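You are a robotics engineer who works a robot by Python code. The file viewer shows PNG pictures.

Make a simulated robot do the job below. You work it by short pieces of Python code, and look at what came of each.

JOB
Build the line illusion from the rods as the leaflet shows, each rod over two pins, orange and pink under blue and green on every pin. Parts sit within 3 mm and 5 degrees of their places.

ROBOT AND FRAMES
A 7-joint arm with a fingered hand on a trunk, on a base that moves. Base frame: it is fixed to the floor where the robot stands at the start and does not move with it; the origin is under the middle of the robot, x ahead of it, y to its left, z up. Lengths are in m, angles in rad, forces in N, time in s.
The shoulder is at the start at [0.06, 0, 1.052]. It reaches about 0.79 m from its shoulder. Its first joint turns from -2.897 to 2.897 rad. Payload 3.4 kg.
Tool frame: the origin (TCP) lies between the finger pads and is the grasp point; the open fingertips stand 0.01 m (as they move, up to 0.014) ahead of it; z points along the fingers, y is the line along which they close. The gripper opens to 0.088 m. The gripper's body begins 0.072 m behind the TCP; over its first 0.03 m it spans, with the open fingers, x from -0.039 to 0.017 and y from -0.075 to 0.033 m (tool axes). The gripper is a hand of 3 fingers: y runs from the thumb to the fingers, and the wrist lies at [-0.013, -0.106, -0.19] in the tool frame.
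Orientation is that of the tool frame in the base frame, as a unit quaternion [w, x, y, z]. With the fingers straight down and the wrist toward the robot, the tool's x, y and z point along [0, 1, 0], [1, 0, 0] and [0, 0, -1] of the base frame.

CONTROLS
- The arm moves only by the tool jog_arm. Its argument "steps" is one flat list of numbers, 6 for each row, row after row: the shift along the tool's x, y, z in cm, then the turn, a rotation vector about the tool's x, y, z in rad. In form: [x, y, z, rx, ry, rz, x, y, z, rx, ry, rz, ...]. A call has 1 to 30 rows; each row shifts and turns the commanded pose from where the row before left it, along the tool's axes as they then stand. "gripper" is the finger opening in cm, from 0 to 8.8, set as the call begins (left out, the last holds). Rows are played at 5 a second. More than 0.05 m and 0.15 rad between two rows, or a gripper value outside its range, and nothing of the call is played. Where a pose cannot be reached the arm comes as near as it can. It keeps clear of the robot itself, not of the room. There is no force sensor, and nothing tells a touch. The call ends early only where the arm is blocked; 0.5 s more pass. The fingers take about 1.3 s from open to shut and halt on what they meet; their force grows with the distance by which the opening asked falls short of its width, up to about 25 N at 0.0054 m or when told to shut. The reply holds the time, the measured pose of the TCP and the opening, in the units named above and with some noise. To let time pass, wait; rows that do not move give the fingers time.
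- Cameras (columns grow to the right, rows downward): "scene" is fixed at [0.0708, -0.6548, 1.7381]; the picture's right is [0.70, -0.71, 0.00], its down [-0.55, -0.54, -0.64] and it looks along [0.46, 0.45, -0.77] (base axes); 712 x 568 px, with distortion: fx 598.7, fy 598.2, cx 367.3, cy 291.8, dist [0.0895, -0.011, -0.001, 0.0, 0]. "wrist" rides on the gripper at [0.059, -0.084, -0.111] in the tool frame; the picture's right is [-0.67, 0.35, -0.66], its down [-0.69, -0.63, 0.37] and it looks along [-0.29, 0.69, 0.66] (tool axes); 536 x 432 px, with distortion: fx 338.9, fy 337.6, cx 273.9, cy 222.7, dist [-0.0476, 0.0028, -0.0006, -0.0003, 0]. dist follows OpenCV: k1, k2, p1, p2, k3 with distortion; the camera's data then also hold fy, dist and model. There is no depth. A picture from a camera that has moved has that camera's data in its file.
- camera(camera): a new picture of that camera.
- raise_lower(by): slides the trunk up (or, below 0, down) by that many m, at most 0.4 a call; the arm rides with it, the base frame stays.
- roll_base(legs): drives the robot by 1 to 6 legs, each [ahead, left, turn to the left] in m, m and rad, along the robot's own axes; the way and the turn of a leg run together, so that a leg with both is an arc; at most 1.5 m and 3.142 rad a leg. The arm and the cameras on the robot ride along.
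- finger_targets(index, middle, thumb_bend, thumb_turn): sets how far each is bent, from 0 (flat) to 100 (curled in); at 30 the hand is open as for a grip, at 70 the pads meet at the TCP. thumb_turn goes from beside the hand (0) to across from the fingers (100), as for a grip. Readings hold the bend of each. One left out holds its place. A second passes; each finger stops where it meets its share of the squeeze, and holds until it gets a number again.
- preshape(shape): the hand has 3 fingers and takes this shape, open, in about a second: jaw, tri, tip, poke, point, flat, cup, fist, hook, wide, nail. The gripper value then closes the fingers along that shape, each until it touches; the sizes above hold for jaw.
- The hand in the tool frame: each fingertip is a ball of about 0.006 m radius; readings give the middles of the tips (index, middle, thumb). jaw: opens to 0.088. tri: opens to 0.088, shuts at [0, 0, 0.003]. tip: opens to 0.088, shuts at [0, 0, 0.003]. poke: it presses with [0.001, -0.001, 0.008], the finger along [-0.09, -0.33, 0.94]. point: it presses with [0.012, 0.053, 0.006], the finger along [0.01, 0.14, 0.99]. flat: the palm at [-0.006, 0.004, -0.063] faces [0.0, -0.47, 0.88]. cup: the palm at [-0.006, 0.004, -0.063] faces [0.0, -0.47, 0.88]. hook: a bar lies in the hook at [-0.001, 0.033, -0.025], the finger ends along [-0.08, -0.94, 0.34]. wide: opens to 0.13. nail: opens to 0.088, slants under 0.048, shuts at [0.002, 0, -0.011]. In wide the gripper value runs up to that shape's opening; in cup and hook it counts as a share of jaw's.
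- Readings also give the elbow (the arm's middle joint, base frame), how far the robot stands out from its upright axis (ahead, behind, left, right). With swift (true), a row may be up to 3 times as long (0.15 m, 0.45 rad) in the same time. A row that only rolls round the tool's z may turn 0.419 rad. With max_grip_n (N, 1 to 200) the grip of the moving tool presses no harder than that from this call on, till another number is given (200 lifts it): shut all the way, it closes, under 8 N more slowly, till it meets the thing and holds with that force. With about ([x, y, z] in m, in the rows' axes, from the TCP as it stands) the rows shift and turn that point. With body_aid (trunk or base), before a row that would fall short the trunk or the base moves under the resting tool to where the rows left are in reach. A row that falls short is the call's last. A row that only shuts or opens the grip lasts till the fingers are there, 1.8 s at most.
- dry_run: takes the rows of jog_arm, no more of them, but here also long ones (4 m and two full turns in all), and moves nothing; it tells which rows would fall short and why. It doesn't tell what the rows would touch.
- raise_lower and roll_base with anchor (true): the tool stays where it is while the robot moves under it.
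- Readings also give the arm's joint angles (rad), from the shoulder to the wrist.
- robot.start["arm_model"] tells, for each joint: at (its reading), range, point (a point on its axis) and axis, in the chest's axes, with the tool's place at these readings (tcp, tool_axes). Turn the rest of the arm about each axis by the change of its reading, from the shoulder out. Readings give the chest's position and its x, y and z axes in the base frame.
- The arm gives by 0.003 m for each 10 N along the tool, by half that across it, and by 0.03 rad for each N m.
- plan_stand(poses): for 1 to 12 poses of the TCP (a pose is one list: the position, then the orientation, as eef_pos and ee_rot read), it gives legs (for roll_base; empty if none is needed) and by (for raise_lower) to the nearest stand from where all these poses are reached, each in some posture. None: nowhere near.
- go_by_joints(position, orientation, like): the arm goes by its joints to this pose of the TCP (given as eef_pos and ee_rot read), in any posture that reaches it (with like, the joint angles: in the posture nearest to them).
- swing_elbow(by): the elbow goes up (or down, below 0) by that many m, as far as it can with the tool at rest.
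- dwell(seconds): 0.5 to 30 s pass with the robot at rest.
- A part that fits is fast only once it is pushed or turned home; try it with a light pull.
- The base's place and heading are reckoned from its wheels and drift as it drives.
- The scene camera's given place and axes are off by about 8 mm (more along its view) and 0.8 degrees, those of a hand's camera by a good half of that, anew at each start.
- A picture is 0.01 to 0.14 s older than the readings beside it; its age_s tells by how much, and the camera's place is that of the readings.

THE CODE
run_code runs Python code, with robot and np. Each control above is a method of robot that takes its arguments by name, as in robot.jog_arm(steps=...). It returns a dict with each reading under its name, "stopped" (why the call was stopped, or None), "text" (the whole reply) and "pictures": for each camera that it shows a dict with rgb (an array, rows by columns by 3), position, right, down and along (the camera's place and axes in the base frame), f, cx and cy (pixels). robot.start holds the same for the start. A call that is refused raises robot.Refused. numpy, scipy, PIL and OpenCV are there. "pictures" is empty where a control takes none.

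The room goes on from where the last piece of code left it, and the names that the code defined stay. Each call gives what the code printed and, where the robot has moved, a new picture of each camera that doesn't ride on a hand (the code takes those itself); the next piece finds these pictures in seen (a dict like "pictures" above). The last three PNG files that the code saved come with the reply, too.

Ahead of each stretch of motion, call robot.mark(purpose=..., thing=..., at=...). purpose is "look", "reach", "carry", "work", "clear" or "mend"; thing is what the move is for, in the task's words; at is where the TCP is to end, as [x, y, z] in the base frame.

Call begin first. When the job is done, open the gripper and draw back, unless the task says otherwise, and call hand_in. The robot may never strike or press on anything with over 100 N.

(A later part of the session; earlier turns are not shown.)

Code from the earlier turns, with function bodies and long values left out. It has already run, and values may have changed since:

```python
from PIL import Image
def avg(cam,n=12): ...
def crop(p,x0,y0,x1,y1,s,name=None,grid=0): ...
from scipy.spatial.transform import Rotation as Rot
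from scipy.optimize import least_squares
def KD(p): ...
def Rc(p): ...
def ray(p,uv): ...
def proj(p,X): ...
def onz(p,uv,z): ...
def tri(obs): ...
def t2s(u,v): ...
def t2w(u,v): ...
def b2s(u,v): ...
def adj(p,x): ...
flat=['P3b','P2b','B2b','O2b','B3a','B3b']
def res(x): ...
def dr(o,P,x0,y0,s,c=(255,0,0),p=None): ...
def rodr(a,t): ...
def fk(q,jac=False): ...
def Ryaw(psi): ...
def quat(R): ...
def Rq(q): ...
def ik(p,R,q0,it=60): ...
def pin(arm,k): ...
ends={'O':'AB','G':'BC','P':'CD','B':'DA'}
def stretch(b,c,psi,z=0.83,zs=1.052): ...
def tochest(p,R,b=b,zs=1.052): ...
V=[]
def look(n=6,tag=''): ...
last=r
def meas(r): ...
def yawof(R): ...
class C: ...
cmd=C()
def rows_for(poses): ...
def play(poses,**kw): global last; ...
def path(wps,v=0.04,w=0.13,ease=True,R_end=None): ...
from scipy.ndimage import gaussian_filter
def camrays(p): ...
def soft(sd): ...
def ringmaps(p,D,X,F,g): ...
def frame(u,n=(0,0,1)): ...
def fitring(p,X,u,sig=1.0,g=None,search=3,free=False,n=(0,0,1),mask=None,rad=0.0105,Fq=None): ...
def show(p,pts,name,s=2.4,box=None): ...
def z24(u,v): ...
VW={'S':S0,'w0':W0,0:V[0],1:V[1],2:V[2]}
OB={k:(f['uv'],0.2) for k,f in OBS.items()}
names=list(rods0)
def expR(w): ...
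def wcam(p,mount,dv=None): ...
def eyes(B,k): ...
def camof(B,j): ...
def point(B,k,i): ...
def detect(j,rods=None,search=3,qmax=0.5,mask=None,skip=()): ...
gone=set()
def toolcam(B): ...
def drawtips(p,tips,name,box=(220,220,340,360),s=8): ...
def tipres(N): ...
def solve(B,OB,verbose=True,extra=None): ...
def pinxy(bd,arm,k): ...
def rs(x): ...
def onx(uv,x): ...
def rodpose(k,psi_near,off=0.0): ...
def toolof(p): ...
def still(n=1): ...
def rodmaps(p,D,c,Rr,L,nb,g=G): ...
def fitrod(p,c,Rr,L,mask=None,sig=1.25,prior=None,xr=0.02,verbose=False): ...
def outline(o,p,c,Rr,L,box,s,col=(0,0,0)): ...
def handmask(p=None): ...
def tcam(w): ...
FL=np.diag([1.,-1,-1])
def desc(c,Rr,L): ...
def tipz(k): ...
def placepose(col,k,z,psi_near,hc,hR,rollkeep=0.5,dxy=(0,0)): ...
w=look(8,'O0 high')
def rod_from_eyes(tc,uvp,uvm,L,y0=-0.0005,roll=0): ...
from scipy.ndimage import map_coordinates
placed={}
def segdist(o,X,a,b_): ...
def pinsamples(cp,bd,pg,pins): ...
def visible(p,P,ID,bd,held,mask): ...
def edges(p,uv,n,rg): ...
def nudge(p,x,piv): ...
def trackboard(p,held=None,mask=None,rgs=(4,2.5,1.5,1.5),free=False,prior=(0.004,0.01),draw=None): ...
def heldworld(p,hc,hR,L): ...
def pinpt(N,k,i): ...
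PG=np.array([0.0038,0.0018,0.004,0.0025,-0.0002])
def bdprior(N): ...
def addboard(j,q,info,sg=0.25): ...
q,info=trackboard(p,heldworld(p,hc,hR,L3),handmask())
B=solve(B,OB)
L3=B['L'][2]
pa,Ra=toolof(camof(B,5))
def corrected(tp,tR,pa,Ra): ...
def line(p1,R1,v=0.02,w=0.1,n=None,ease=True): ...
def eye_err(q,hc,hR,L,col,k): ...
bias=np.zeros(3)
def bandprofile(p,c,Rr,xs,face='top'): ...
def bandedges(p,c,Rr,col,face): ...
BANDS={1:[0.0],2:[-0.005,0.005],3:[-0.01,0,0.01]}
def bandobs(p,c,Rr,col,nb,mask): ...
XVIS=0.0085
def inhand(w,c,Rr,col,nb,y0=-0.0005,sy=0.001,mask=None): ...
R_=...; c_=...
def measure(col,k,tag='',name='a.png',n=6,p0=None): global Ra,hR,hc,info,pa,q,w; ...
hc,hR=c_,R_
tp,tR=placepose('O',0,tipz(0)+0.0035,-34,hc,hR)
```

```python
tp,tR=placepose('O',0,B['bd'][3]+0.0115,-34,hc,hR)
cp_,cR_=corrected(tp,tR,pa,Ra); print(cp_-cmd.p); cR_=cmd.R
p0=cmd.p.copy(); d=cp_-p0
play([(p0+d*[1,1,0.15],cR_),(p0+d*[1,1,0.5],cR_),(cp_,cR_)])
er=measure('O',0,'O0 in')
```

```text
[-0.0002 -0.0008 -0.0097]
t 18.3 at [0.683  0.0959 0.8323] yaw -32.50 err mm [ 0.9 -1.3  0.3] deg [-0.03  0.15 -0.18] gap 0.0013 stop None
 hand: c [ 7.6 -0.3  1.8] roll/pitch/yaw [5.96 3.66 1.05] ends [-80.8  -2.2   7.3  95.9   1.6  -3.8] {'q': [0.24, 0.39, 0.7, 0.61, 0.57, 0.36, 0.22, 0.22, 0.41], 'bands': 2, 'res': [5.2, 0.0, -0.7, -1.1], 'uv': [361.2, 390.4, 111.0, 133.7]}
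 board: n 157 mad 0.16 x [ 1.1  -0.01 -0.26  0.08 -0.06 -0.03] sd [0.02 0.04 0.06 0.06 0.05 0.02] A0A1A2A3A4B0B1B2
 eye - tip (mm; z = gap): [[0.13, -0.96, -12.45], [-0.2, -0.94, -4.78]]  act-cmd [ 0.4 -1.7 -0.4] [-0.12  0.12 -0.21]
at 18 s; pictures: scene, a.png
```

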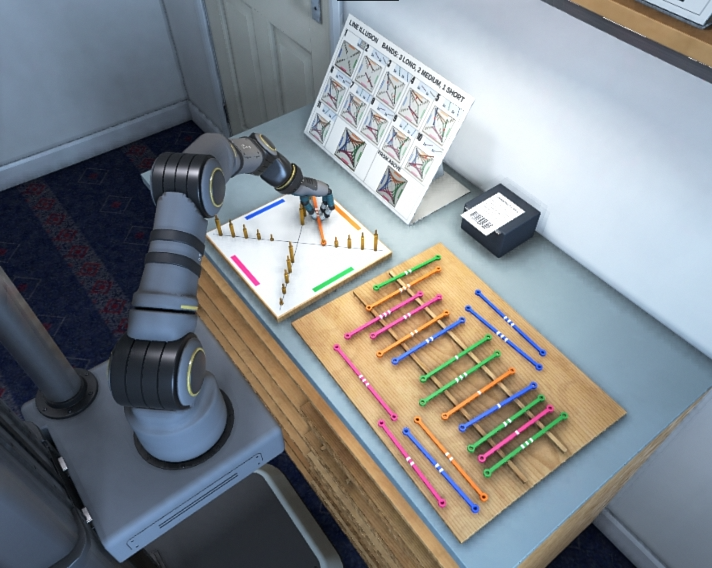

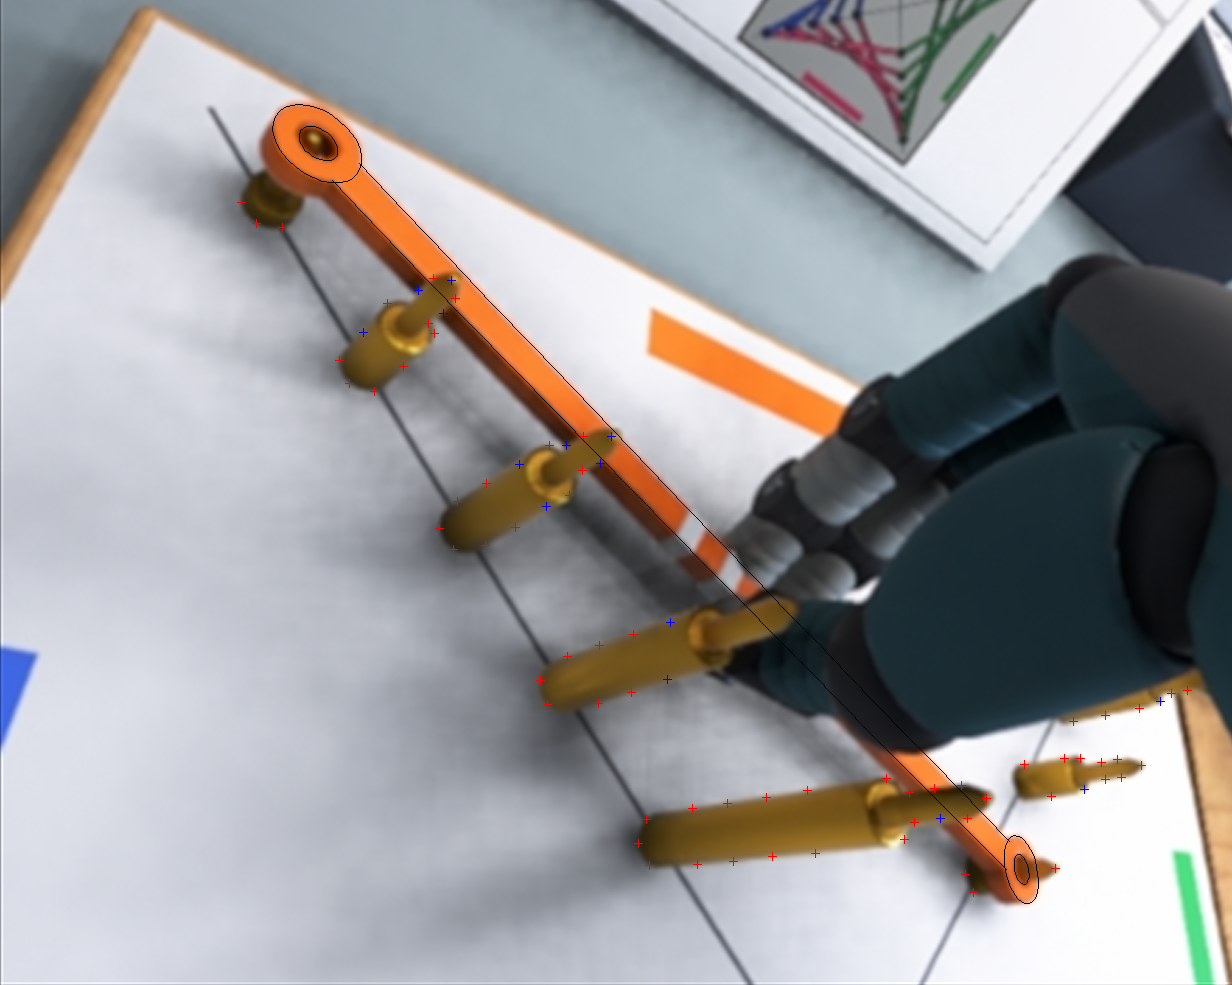

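```python
def seatz(col,k): return B['bd'][3]+PG[2]+k*B['bd'][6]+(0.002 if col in 'OP' else 0.006)
def seat(col,k): return np.array([np.r_[pinxy(B['bd'],a,k),seatz(col,k)] for a in ends[col]])
def checkseat(col,k,name='a.png'):
    global w,q,pa,Ra
    nb=[3,2,1,2,3][k]; L=B['L'][nb-1]; placed[(col,k)]=seat(col,k)
    w=look(4,'seat'); p=wcam(w,B['M'],np.r_[bias,0,0,0]); q,info=trackboard(p,None,handmask()); pa,Ra=toolof(q)
    e=seat(col,k); out=[]
    for i in(0,1):
        f=fitring(q,e[i],e[1-i]-e[i],sig=1.25,mask=handmask(),search=2); out.append(f and ((f['s']*f['m']*1000).round(1).tolist(),round(f['q'],2)))
    print(' seat: eye offsets across the sight, mm',out,'board n',info['n'],'mad %.2f'%info['mad'])
    box=(0,80,440,432); o=crop(q,*box,2.8); outline(o,q,e.mean(0),frame(e[1]-e[0]),L,box,2.8); Image.fromarray(o).save(name)
robot.mark(purpose='clear',thing='long orange rod',at=[float(x) for x in cmd.p+[0,0,0.06]])
play(still(1),gripper=1.2); print(last['fingertips'])
checkseat('O',0)
c,ps=rodpose('P3a',81,0.007); print(c,ps)
tp,tR=placepose('P',0,0.83,147,np.array([0.007,0,0.002]),FL); print(tp,yawof(tR))
test=path([(cmd.p+[0,0,0.06],yawof(cmd.R)),(c+[0,0,0.06],ps),(c,ps),(c+[0,0,0.08],ps),(tp+[0,0,0.07],yawof(tR)),(tp,yawof(tR))],v=0.1,w=0.3)
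print(len(test),robot.dry_run(steps=rows_for(test))['text'])
```

```text
t 19.8 at [0.6839 0.0955 0.8311] yaw -32.50 err mm [ 1.8 -1.7 -0.9] deg [-0.03  0.15 -0.18] gap 0.0103 stop None
[[0.0047, 0.012, 0.0028], [-0.0088, 0.0122, 0.003], [0.0001, -0.0124, 0.0022]]
 seat: eye offsets across the sight, mm [([0.4, -0.1], 0.36), ([0.5, -0.5], 0.35)] board n 160 mad 0.16
[ 0.6017 -0.1936  0.8187] 80.49313780898575
[0.5232 0.0501 0.832 ] 146.20701379213355
15 every row is in reach
fingertips at the last pose, as now bent (base frame): [[0.511, 0.052, 0.828], [0.519, 0.064, 0.829], [0.535, 0.042, 0.829]]
at 20 s; pictures: scene, a.png
```

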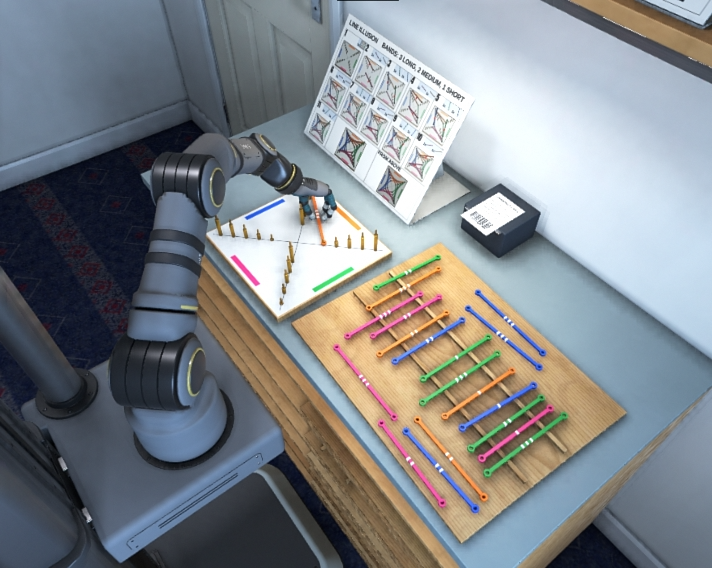

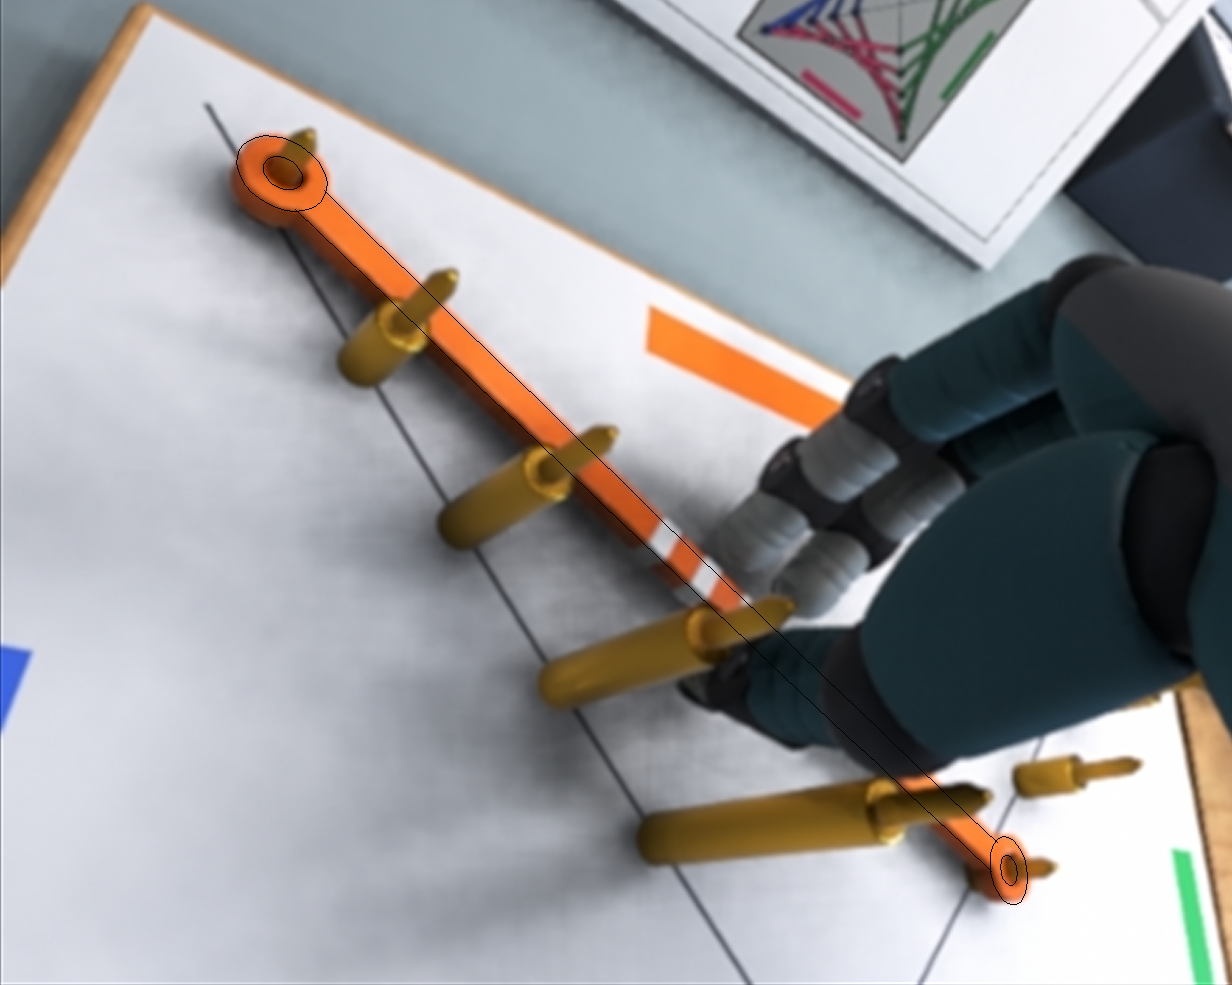

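```python
Sx=camof(B,'S'); zrail=B['z'][1]-0.002
RAILS=[onz(Sx,[(354.5,291.3),(524.3,480.3)],zrail),onz(Sx,[(390.3,271.5),(564,449.5)],zrail)]; print(RAILS)
def railx(k,psi):
    c,ps=rodpose(k,psi); ux=Ryaw(ps)[:2,0]; out=[]
    for r_ in RAILS: out.append(round(1000*np.linalg.solve(np.c_[ux,-(r_[1]-r_[0])[:2]],(r_[0]-c)[:2])[0]))
    return out
for k in names:
    if k not in flat: print(k,railx(k,-99),end='; ')
def chain(*parts):
    sv=(cmd.p,cmd.R); out=[]
    for f in parts: ps_=f(); out+=ps_; cmd.p,cmd.R=ps_[-1]
    cmd.p,cmd.R=sv; return out
c,ps=rodpose('P3a',81,0.007)
p0=cmd.p.copy(); y0=yawof(cmd.R)
play(line(p0+[0,0,0.062],cmd.R,v=0.025,ease=False))  if False else None
ps_=chain(lambda:line(p0+[0,0,0.06],cmd.R,n=3,ease=False),lambda:path([((0.655,-0.03,0.915),15),(c+[0,0.01,0.07],ps-6),(c+[0,0,0.028],ps)],w=0.14))
robot.mark(purpose='reach',thing='long pink rod',at=[float(x) for x in c])
play(ps_); print(last['joint angles'],last['elbow'])
w=look(6,'hover P3a'); VW[6]=w; print(detect(6,search=6))
p=camof(B,6); show(p,[(OB[o][0],(0,0,0)) for o in OB if o[0]==6],'a.png')
```

```text
[array([[ 0.5947, -0.1094,  0.8167],
       [ 0.5136, -0.5766,  0.8167]]), array([[ 0.6846, -0.124 ,  0.8167],
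       [ 0.6033, -0.5922,  0.8167]])]
G2a [-120, -28]; O3a [-87, 5]; P3a [-14, 77]; P2a [-47, 44]; O2a [-33, 58]; B2a [-47, 44]; G1 [-63, 28]; G3a [-42, 49]; O1 [-47, 44]; B1 [-58, 33]; G2b [-47, 44]; P1 [-47, 44]; G3b [-47, 44]; O3b [-48, 43]; t 24.7 at [ 0.6015 -0.1944  0.8469] yaw 80.60 err mm [-0.2 -0.8  0.2] deg [-0.11  0.01  0.1 ] gap 0.0107 stop None
[1.047, 1.26, 1.271, 1.639, -0.607, 1.016, -1.332] [0.3048, -0.3727, 1.1232]
[('G2a', 1, 0.17), ('O3a', 0, 0.33), ('O3a', 1, 0.29), ('P3a', 0, 0.22), ('P3a', 1, 0.22), ('P2a', 0, 0.17), ('P3b', 0, 0.22)]
at 25 s; pictures: scene, a.png
```

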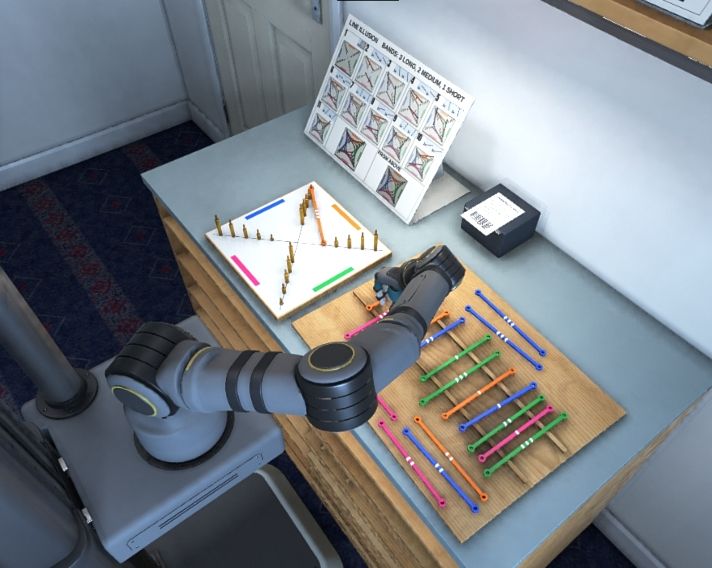

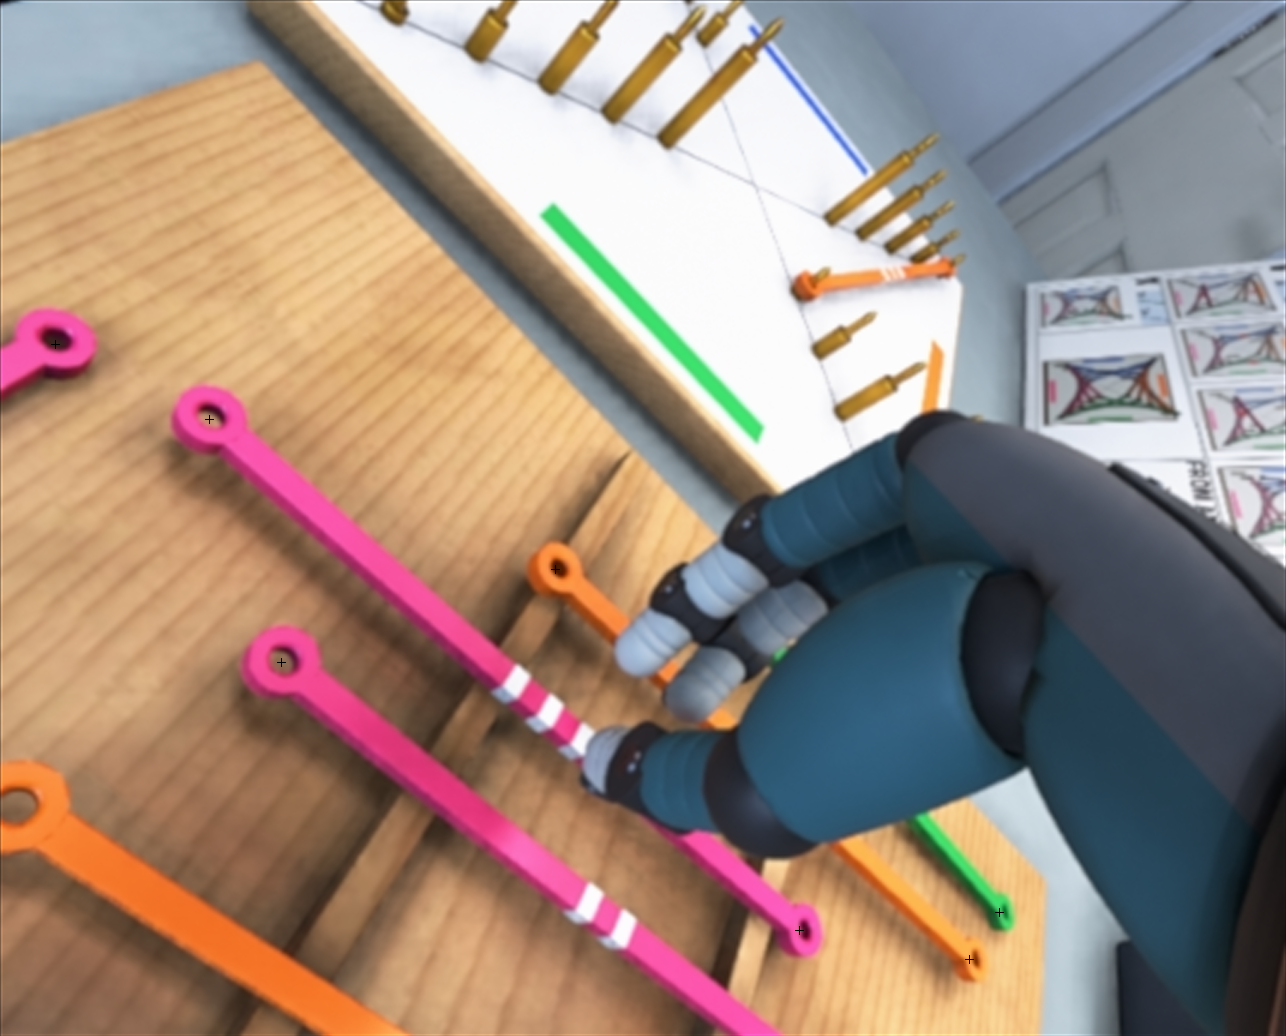

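```python
p=camof(B,6); q,info=trackboard(p,None,handmask(),free=True); print({k:v for k,v in info.items() if k not in ('m','e')})
q,info=trackboard(p,None,handmask()); addboard(6,q,info,0.3)
v7=[v for v in V if v['tag']=='O0 low2'][0]; VW[7]=v7; pl=dict(placed); placed.clear()
p=wcam(v7,B['M']); q,info=trackboard(p,heldworld(p,np.array([7.5,-0.3,2.3])*1e-3,FL,L3),handmask()); addboard(7,q,info); placed.update(pl)
B=solve(B,OB)
pa,Ra=toolof(camof(B,6)); print((pa-cmd.p)*1000,np.degrees(Rot.from_matrix(Ra@cmd.R.T).as_rotvec()),(eyes(B,'P3a')-pa)@Ra*1000)
```

```text
{'n': 322, 'mad': 0.09526053145645946, 'x': array([ 0.0015, -0.0015, -0.0001, -0.0021,  0.0003, -0.0003, -0.0005,  0.0001, -0.0002,  0.0001, -0.0005, -0.    , -0.0002]), 'sd': array([0.0001, 0.0001, 0.0002, 0.0008, 0.0007, 0.0005, 0.0003, 0.0001, 0.    , 0.    , 0.0002, 0.001 , 0.0008]), 'pins': [('A', 0), ('A', 1), ('A', 2), ('A', 3), ('A', 4), ('B', 0), ('B', 1), ('B', 2), ('C', 0), ('C', 1), ('C', 2), ('C', 3), ('C', 4), ('D', 1)], 'geo': (array([ 0.6028,  0.0736, -0.1262,  0.8178,  0.028 ,  0.0179,  0.0106]), array([ 0.0036,  0.0019,  0.0035,  0.0025, -0.0004])), 'by': {'t': -0.04, 'p': -0.0, 'b': 0.0, 's': 0.05, 'e': 0.04}}
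S 77 rms px 0.14 [] 
w0 28 rms px 0.13 [] [ 0.72 -0.42 -0.45 -0.06 -0.14 -0.24]
0 33 rms px 0.13 [] [-1.47 -0.84 -0.01 -0.07  0.02 -0.01]
1 19 rms px 0.07 [] [ 0.52 -0.48  0.38 -0.03 -0.1  -0.06]
2 11 rms px 0.06 [] [ 0.21  1.07  0.28 -0.02 -0.05 -0.03]
3 5 rms px 0.06 [] [ 0.85  0.86 -0.3   0.04  0.01  0.  ]
4 6 rms px 0.04 [] [-0.8   0.31 -0.01  0.01  0.03 -0.03]
5 14 rms px 0.01 [] [ 0.26 -0.02  0.44  0.08 -0.08  0.04]
6 35 rms px 0.03 [] [ 1.3  -0.7   0.2  -0.06 -0.04  0.02]
7 16 rms px 0.01 [] [-0.76 -0.19 -1.12  0.04 -0.01 -0.04]
chi2 117.06609554982397 tips [-1.  -2.   0.  -0.1  0.2  0.   1.1  0.4 -1.3 -1.5  0.9 -0.9]
S [-0.01    0.0014  0.0154 -0.0186 -0.0005 -0.0024] +- [0.0012 0.0011 0.0014 0.001  0.0013 0.001 ]
M [-0.0015 -0.0062 -0.0092  0.0035 -0.0014  0.0064] +- [0.0003 0.0003 0.0006 0.0014 0.0013 0.0013]
z [0.8109 0.819 ] +- [0.0006 0.0006]
L [0.1584 0.1633 0.1771] +- [0. 0. 0.]
bd [ 0.6024  0.0741 -0.1255  0.8185  0.028   0.0184  0.0105] +- [0.0005 0.0004 0.0013 0.0006 0.     0.0001 0.    ]
[-0.4223 -0.4823  1.3218] [-0.0824 -0.0805 -0.0949] [[ 95.7097   0.7242  28.7724]
 [-81.3759   0.9452  29.0973]]
at 25 s; pictures: none, as the robot has not moved
```

```python
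def descend(k,psi,off,pa,Ra,zt=0.003,yt=-0.0002,v=0.014):
    c,ps=rodpose(k,psi,off); R=Ryaw(ps); tp=c-R@[0,yt,zt]
    cp_=cmd.p+(tp-pa); cR_=Ryaw(yawof(cmd.R)+((ps-yawof(Ra)+180)%360-180))
    d=cp_-cmd.p; p0=cmd.p.copy()
    play([(p0+d*[0.8,0.8,0.4],cR_),(p0+d*[1,1,0.82],cR_),(cp_,cR_)])
def unwrap(ps,near): return (ps-near+180)%360-180+near
descend('P3a',81,0.007,pa,Ra)
play(still(1),gripper=0,max_grip_n=10); print(last['fingertips'])
w=look(4,'grip P3a'); hc,hR,ii=inhand(w,np.array([0.007,-0.0003,0.0025]),FL,'P',3); print(desc(hc,hR,L3),ii)
box=(0,80,440,432); o=crop(w,*box,2.8); outline(o,tcam(w),hc,hR,L3,box,2.8); Image.fromarray(o).save('a.png')
```

```text
t 25.6 at [ 0.6025 -0.1926  0.8206] yaw 80.60 err mm [ 0.7 -0.1 -0.1] deg [-0.11  0.01  0.03] gap 0.0107 stop None
t 26.7 at [ 0.6023 -0.1926  0.8205] yaw 80.60 err mm [ 0.5 -0.1 -0.2] deg [-0.11  0.01  0.03] gap 0.0004 stop None
[[0.005, 0.0071, 0.0048], [-0.0084, 0.0066, 0.0029], [0.0005, -0.0071, 0.0028]]
c [ 7.8 -0.6  1.9] roll/pitch/yaw [ 0.73 -0.03 -0.76] ends [-80.7   0.6   1.8  96.4  -1.7   1.9] {'q': [0.22, 0.26, 0.29, 0.13, 0.1, 0.1, 0.11, 0.12], 'bands': 2, 'res': [1.5, 0.1, 0.2, -0.9], 'uv': [370.1, 384.3, 100.0, 144.4]}
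at 27 s; pictures: scene, a.png
```

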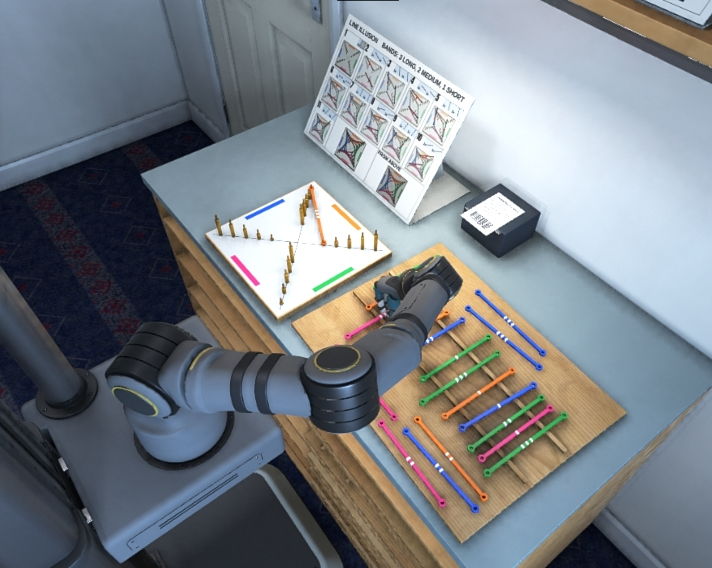

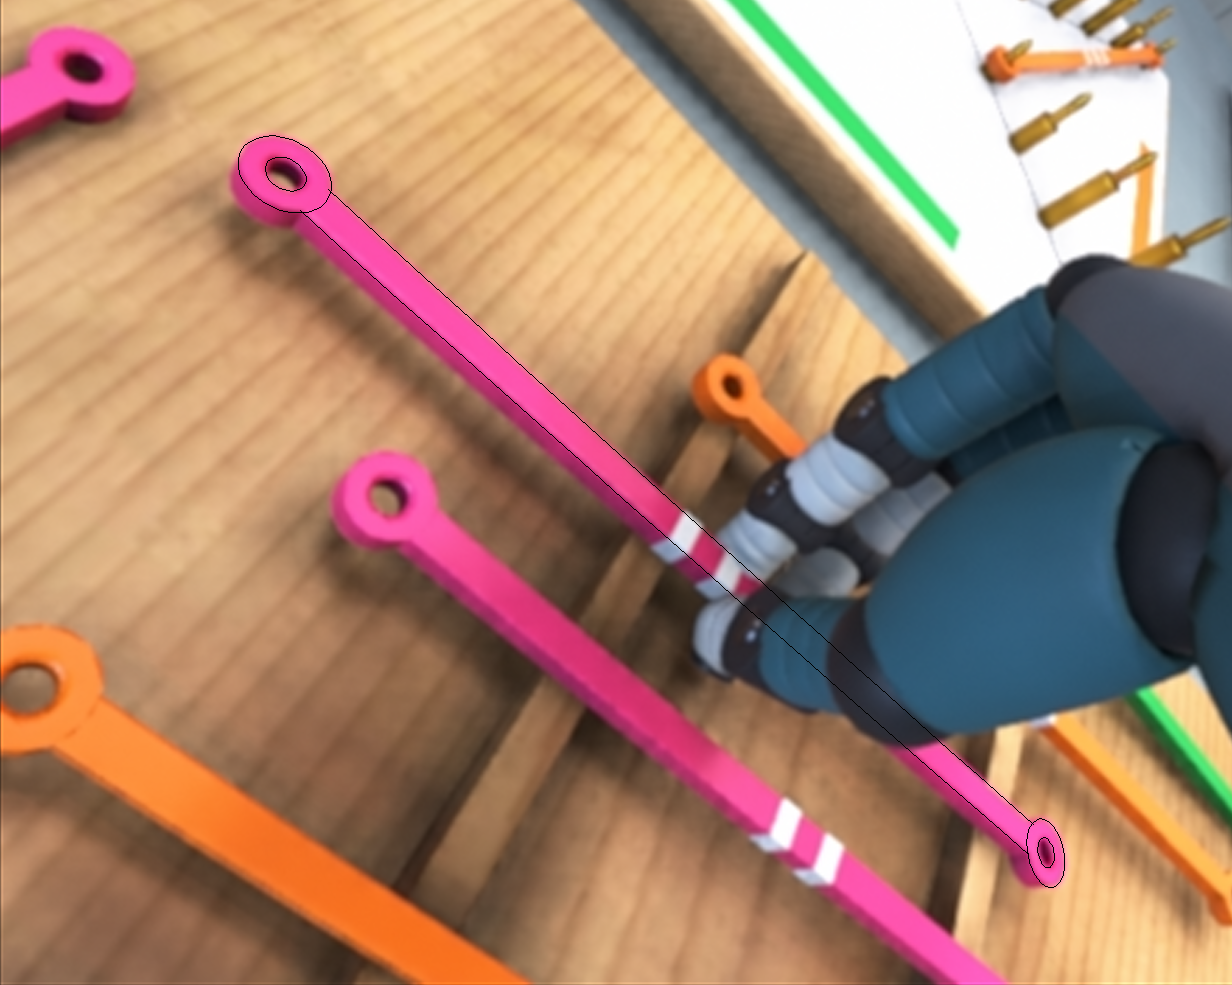

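```python
def findheld(w,hc,hR,L,y0=-0.0005,search=16):
    tc=tcam(w); uv=[]
    for s in(1,-1):
        f=fitring(tc,hc+s*hR[:,0]*L/2,-s*hR[:,0],sig=1.25,search=search,n=hR[:,2],mask=handmask()); uv.append(f['uv'])
    return rod_from_eyes(tc,uv[0],uv[1],L,y0,Rot.from_matrix(hR@FL).as_rotvec()[0])
def measure(col,k,tag='',name='a.png',n=5,search=12,y0=-0.0005):
    global hc,hR,w,q,pa,Ra,info
    nb=[3,2,1,2,3][k]; L=B['L'][nb-1]
    w=look(n,tag)
    if search: hc,hR=findheld(w,hc,hR,L,y0,search)
    hc,hR,ii=inhand(w,hc,hR,col,nb,y0); print(' hand:',desc(hc,hR,L),ii)
    p=wcam(w,B['M'],np.r_[bias,0,0,0]); q,info=trackboard(p,heldworld(p,hc,hR,L),handmask(),rgs=(5,4,2.5,1.5,1.5)); pa,Ra=toolof(q)
    print(' board: n',info['n'],'mad %.2f'%info['mad'],'x',np.r_[info['x'][:3]*1000,np.degrees(info['x'][3:])].round(2),'sd',np.r_[info['sd'][:3]*1000,np.degrees(info['sd'][3:])].round(2),''.join(a+str(k_) for a,k_ in info['pins']))
    er=eye_err(q,hc,hR,L,col,k); print(' eye - tip (mm; z = gap):',er.round(2).tolist(),' act-cmd',((pa-cmd.p)*1000).round(1),np.degrees(Rot.from_matrix(Ra@cmd.R.T).as_rotvec()).round(2))
    box=(0,40,440,432); o=show(q,[(m_,(255,0,0) if abs(e_)<0.6 else (0,0,255)) for m_,e_ in list(zip(info['m'],info['e']))[::2]],None,2.4,box); outline(o,tcam(w),hc,hR,L,box,2.4); Image.fromarray(o).save(name)
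    return er
ZC=0.902
def carry(col,k,psi,what,gap=0.013,lift=0.016,vias=None):
    tp,tR=placepose(col,k,tipz(k)+0.002+gap,psi,hc,hR); p0=cmd.p.copy(); y0=yawof(cmd.R); y1=unwrap(yawof(tR),psi); y0=unwrap(y0,cmd.psi)
    robot.mark(purpose='carry',thing=what,at=[float(x) for x in tp-[0,0,gap+0.008]])
    zc=max(ZC,tp[2]+0.012); d=tp-p0; d[2]=0; D=np.linalg.norm(d)
    wp=vias or [(np.r_[(p0+d*min(0.3,0.04/D))[:2],zc-0.012],y0+(y1-y0)*0.1),(np.r_[(p0+d*0.5)[:2],zc+0.004],y0+(y1-y0)*0.55),(np.r_[(tp-d*0.006/D)[:2],zc-0.006],y1-(y1-y0)*0.02)]
    ps_=chain(lambda:line(p0+[0,0,lift],cmd.R,n=2,ease=False),lambda:path2(wp+[(tp,y1)],y0,R_end=tR))
    play(ps_); cmd.psi=y1
def path2(wps,y0,**kw):
    # yaw given unwrapped against y0
    off=y0-yawof(cmd.R); off=360*round(off/360); return path([(a,b_-off) for a,b_ in wps],**kw)
cmd.psi=80.6; gone.add('P3a')
carry('P',0,146,'long pink rod'); print(last['joint angles'],last['fingertips'])
er=measure('P',0,'P0 high')
```

```text
t 30.1 at [0.5243 0.0514 0.8537] yaw 145.54 err mm [ 1.5 -0.  -0. ] deg [0.01 0.3  0.06] gap 0.0005 stop None
[0.316, 1.346, 1.337, 1.499, -0.656, 1.391, -1.681] [[0.0044, 0.0055, 0.0035], [-0.0084, 0.0066, 0.0029], [0.0005, -0.0071, 0.0028]]
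 hand: c [ 7.6 -1.   1.7] roll/pitch/yaw [ 0.3  -0.01 -0.73] ends [-81.    0.1   1.7  96.1  -2.1   1.7] {'q': [0.19, 0.25, 0.29, 0.18, 0.14, 0.21, 0.09, 0.09, 0.1], 'bands': 2, 'res': [0.1, -0.4, 0.3, -0.5], 'uv': [370.4, 385.4, 100.0, 145.1]}
 board: n 189 mad 0.15 x [ 1.6   0.8  -1.06  0.12  0.12 -0.02] sd [0.02 0.04 0.07 0.07 0.05 0.02] C0C1C2C3C4D0D1
 eye - tip (mm; z = gap): [[0.18, 0.58, 13.36], [0.07, 0.64, 13.33]]  act-cmd [-0.4  0.6  0.2] [ 0.19  0.23 -0.01]
at 30 s; pictures: scene, a.png
```

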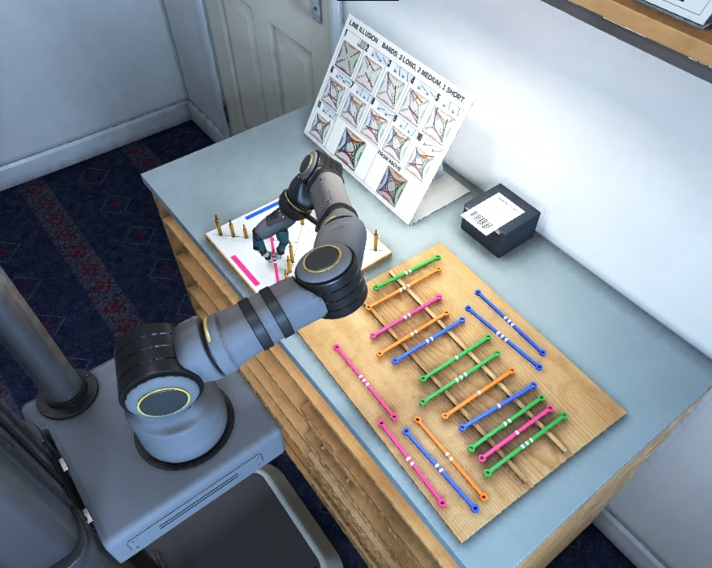

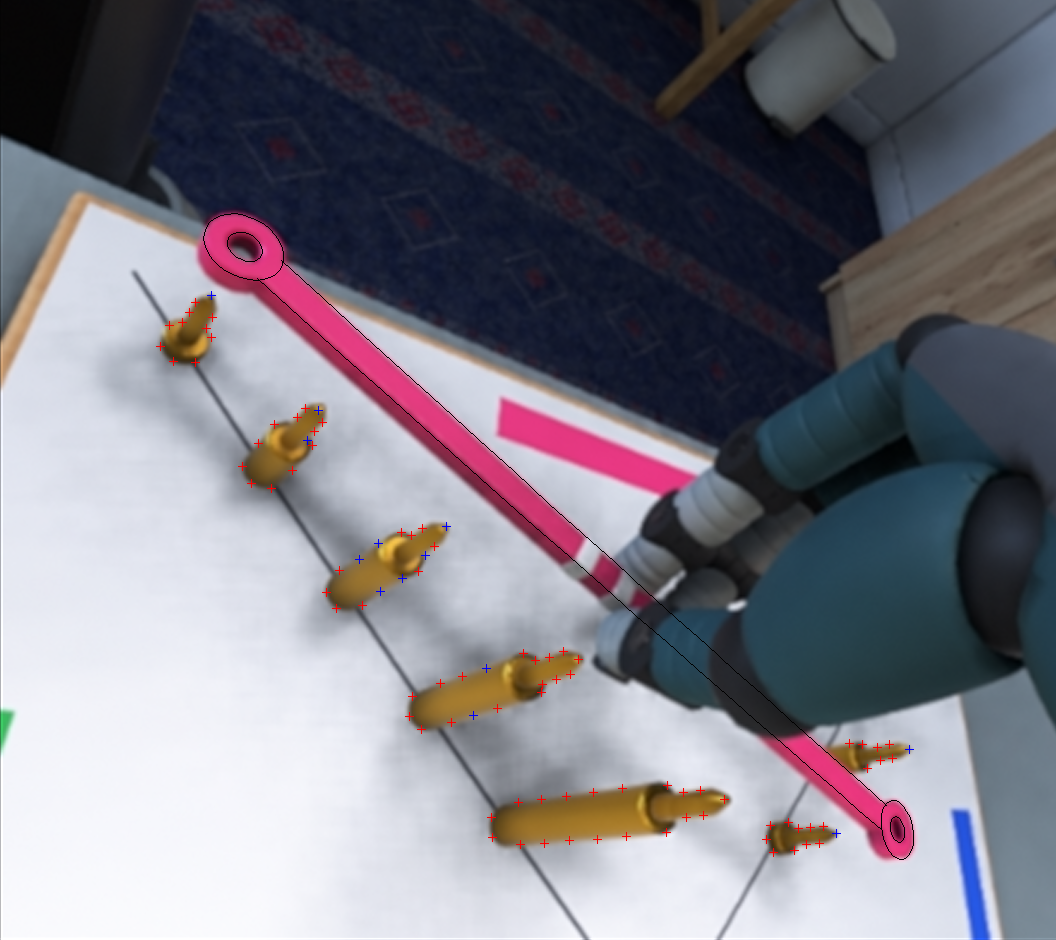

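```python
def lower(col,k,psi,gap=0.0035):
    tp,tR=placepose(col,k,tipz(k)+0.002+gap,psi,hc,hR); cp_,cR_=corrected(tp,tR,pa,Ra)
    if Rot.from_matrix(cR_@cmd.R.T).magnitude()<0.003: cR_=cmd.R; cp_=cmd.p+(tp+tR@hc)-(pa+Ra@hc)
    d=cp_-cmd.p; p0=cmd.p.copy()
    play([(p0+d*[1,1,0.5],cR_),(cp_,cR_)] if abs(d[2])>0.004 else [(cp_,cR_)])
def insert(col,k,psi,above=None):
    above=above if above is not None else (0.0055 if col in 'OP' else 0.0025)
    tp,tR=placepose(col,k,seatz(col,k)+above,psi,hc,hR); d=(tp+tR@hc)-(pa+Ra@hc); d[:2]*=0.7; p0=cmd.p.copy()
    play([(p0+d*[1,1,0.25],cmd.R),(p0+d*[1,1,0.62],cmd.R),(p0+d,cmd.R)])
lower('P',0,146); er=measure('P',0,'P0 low',search=0)
if np.linalg.norm(er[:,:2],axis=1).max()<1.4:
    insert('P',0,146); er=measure('P',0,'P0 in',name='b.png',search=8)
```

```text
t 30.8 at [0.524  0.0513 0.8447] yaw 145.44 err mm [1.3 0.5 0.8] deg [ 0.06  0.21 -0.08] gap 0.0005 stop None
 hand: c [ 7.5 -0.9  1.8] roll/pitch/yaw [ 2.1 -0.1 -0.7] ends [-81.    0.2   1.7  96.1  -2.    1.9] {'q': [0.21, 0.43, 0.39, 0.11, 0.15, 0.11, 0.31, 0.09, 0.27], 'bands': 2, 'res': [-0.1, -0.3, 0.4, -0.6], 'uv': [370.5, 385.3, 100.1, 145.4]}
 board: n 177 mad 0.16 x [ 2.05  1.1  -0.21  0.12  0.05 -0.  ] sd [0.02 0.03 0.07 0.06 0.05 0.02] C0C1C2C3C4D0D1
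 eye - tip (mm; z = gap): [[1.28, -0.16, 3.64], [1.07, -0.03, 3.87]]  act-cmd [0.8 0.5 0.5] [ 0.07  0.34 -0.06]
t 32.0 at [0.5238 0.0518 0.8327] yaw 145.44 err mm [1.9 0.9 1.5] deg [-0.05  0.16 -0.08] gap 0.0005 stop None
 hand: c [ 7.5 -0.9  1.8] roll/pitch/yaw [ 1.41 -0.05 -0.85] ends [-81.    0.4   1.7  96.   -2.2   1.8] {'q': [0.39, 0.37, 0.62, 0.34, 0.18, 0.57, 0.13, 0.61], 'bands': 2, 'res': [-0.9, -0.3, 0.2, 0.0], 'uv': [370.5, 385.0, 99.8, 145.5]}
 board: n 153 mad 0.19 x [ 2.09  2.19  0.47  0.09 -0.    0.06] sd [0.02 0.05 0.08 0.06 0.05 0.03] C0C1C2C3C4D0D1
 eye - tip (mm; z = gap): [[-0.36, 0.06, -9.42], [-0.13, -0.1, -8.94]]  act-cmd [0.2 0.5 0.2] [ 0.01  0.31 -0.04]
at 32 s; pictures: scene, a.png, b.png
```

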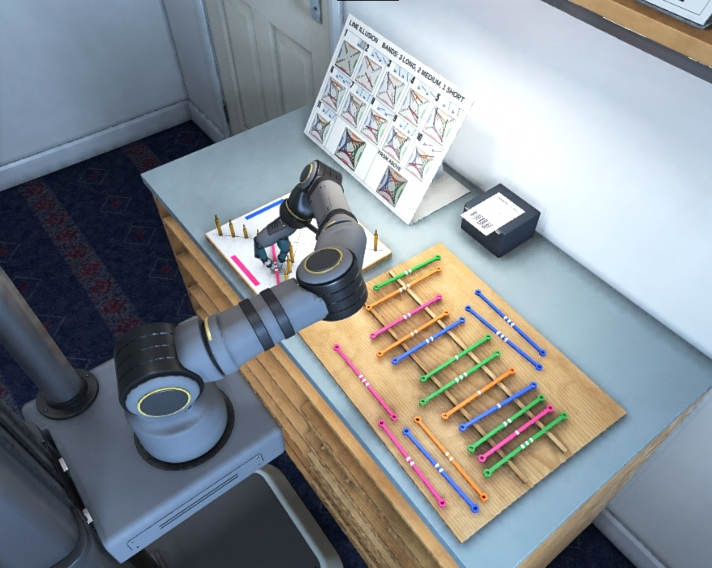

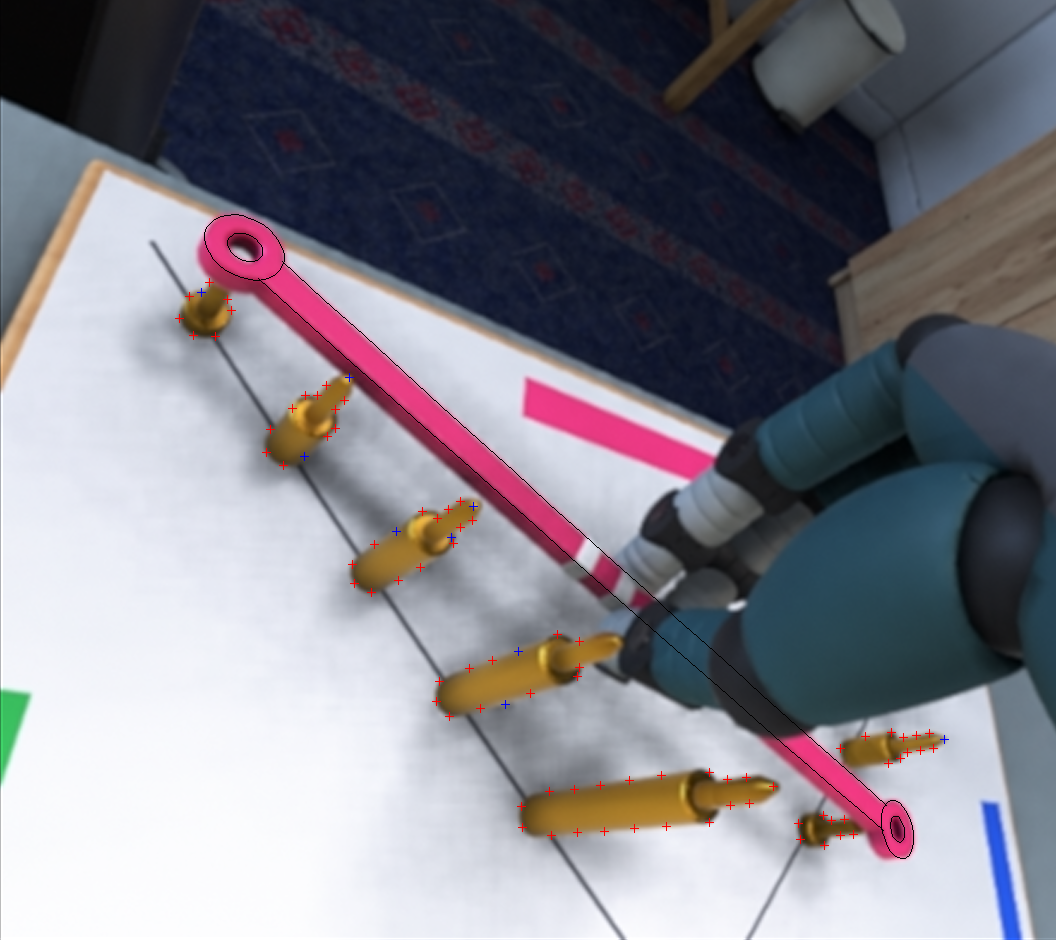

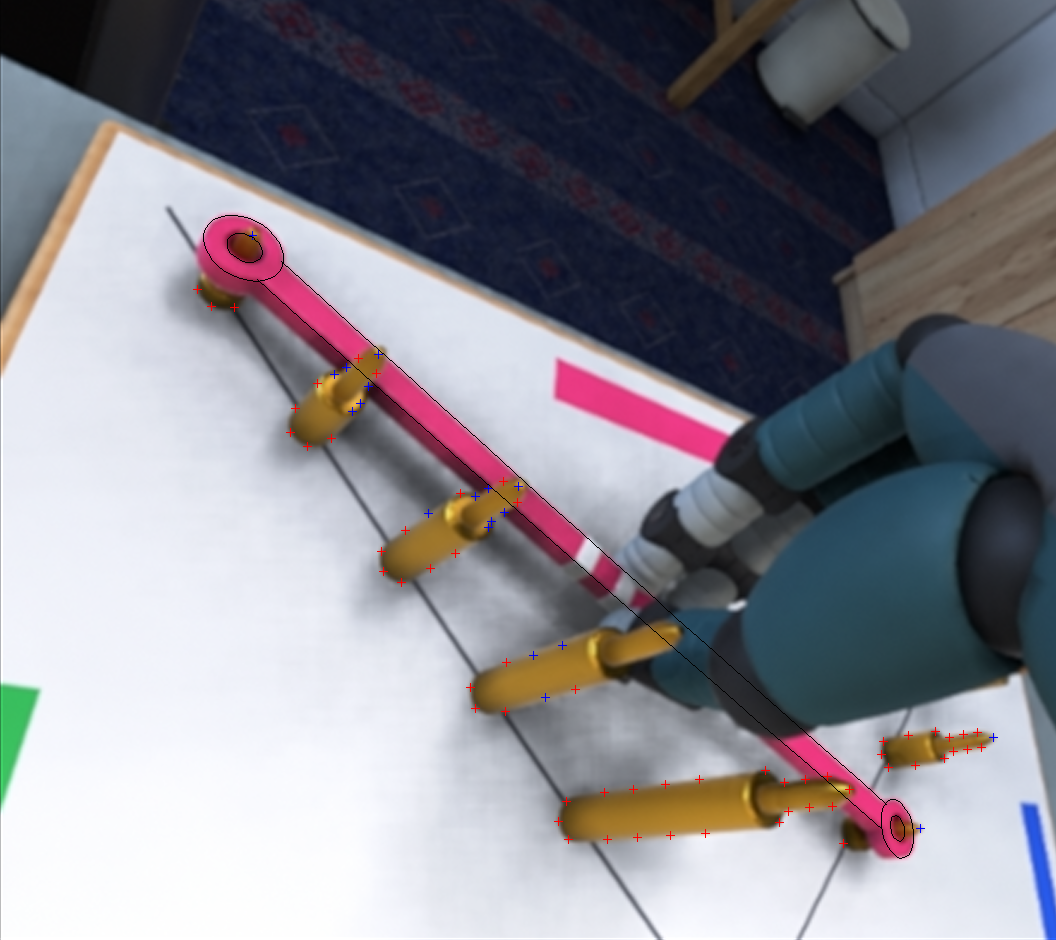

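```python
def release(col,k,what,g=1.2,name='a.png'):
    robot.mark(purpose='clear',thing=what,at=[float(x) for x in cmd.p+[0,0,0.06]])
    play(still(1),gripper=g); checkseat(col,k,name)
release('P',0,'long pink rod',name='b.png')
c,ps=rodpose('B3b',-9,-0.0035); print(c,ps)
p0=cmd.p.copy()
play(chain(lambda:line(p0+[0,0,0.06],cmd.R,n=3,ease=False),lambda:path2([((0.55,-0.03,0.93),115)],cmd.psi,w=0.14))); cmd.psi=115
robot.mark(purpose='reach',thing='long blue rod',at=[float(x) for x in c])
last=robot.preshape(shape='nail'); print(last['text'])
play(path2([((0.68,-0.25,0.92),35),(c+[0,0,0.035],ps)],cmd.psi,w=0.14),gripper=1.6); cmd.psi=ps
print(last['text'])
w=look(6,'hover B3b'); VW[8]=w; crop(w,0,0,536,432,2.4,'a.png'); Sn=avg('scene',8); crop(Sn,430,260,560,380,8,'c.png',10)
```

```text
t 33.2 at [0.5238 0.0519 0.8328] yaw 145.44 err mm [1.9 1.  1.6] deg [-0.05  0.16 -0.08] gap 0.0101 stop None
 seat: eye offsets across the sight, mm [([-0.4, -0.9], 0.45), ([0.6, -0.2], 0.43)] board n 147 mad 0.23
[ 0.7591 -0.3668  0.8109] -9.737788973692076
t 35.4 at [ 0.5532 -0.0295  0.93  ] yaw 115.07 err mm [3.2 0.5 0. ] deg [0.   0.   0.07] gap 0.0102 stop None
clock: 36.3
eef_pos: [0.5532, -0.0294, 0.9298]
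ee_rot: [0.0, -0.217, 0.976, -0.001]
finger_gap: 0.0823
shape: nail
bend: [32.0, 92.0, 33.0, 97.0]
fingertips: [[-0.0005, 0.0483, 0.0021], [-0.0073, -0.0031, -0.0381], [0.0004, -0.0488, 0.0025]]
joint angles: [0.712, 1.154, 1.45, 1.672, -0.522, 1.253, -1.398]
elbow: [0.3637, -0.3113, 1.1544]
trunk travel left (down, up): [-0.525, 0.065]
robot x, y, heading: [0.1241, -0.1439, -0.136]
stands out: [0.538, 0.264, 0.258, 0.259]
chest position: [0.1208, -0.1455, 1.0526]
chest axes: [[0.9905, -0.1373, 0.0001], [0.1373, 0.9905, -0.0004], [0.0, 0.0005, 1.0]]
t 40.3 at [ 0.7606 -0.3676  0.847 ] yaw -9.66 err mm [ 1.5 -0.8  1.1] deg [-0.03 -0.32  0.08] gap 0.0167 stop None
clock: 40.3
eef_pos: [0.7606, -0.3676, 0.847]
ee_rot: [0.002, 0.764, 0.645, 0.002]
finger_gap: 0.0167
shape: nail
bend: [72.0, 93.0, 50.0, 100.0]
fingertips: [[0.0013, 0.0139, -0.0094], [-0.0078, -0.0031, -0.04], [0.0016, -0.0154, -0.0117]]
joint angles: [0.6, 1.051, 0.569, 1.157, -0.59, 0.433, 0.049]
elbow: [0.3686, -0.3033, 1.1578]
joints allow a turn about the tool's z of: [1.222, -0.698]
trunk travel left (down, up): [-0.525, 0.065]
robot x, y, heading: [0.124, -0.1439, -0.136]
stands out: [0.714, 0.264, 0.258, 0.259]
chest position: [0.1209, -0.1459, 1.0524]
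chest axes: [[0.9905, -0.1373, -0.0001], [0.1373, 0.9905, -0.0001], [0.0001, 0.0001, 1.0]]
at 40 s; pictures: scene, b.png, a.png, c.png
```

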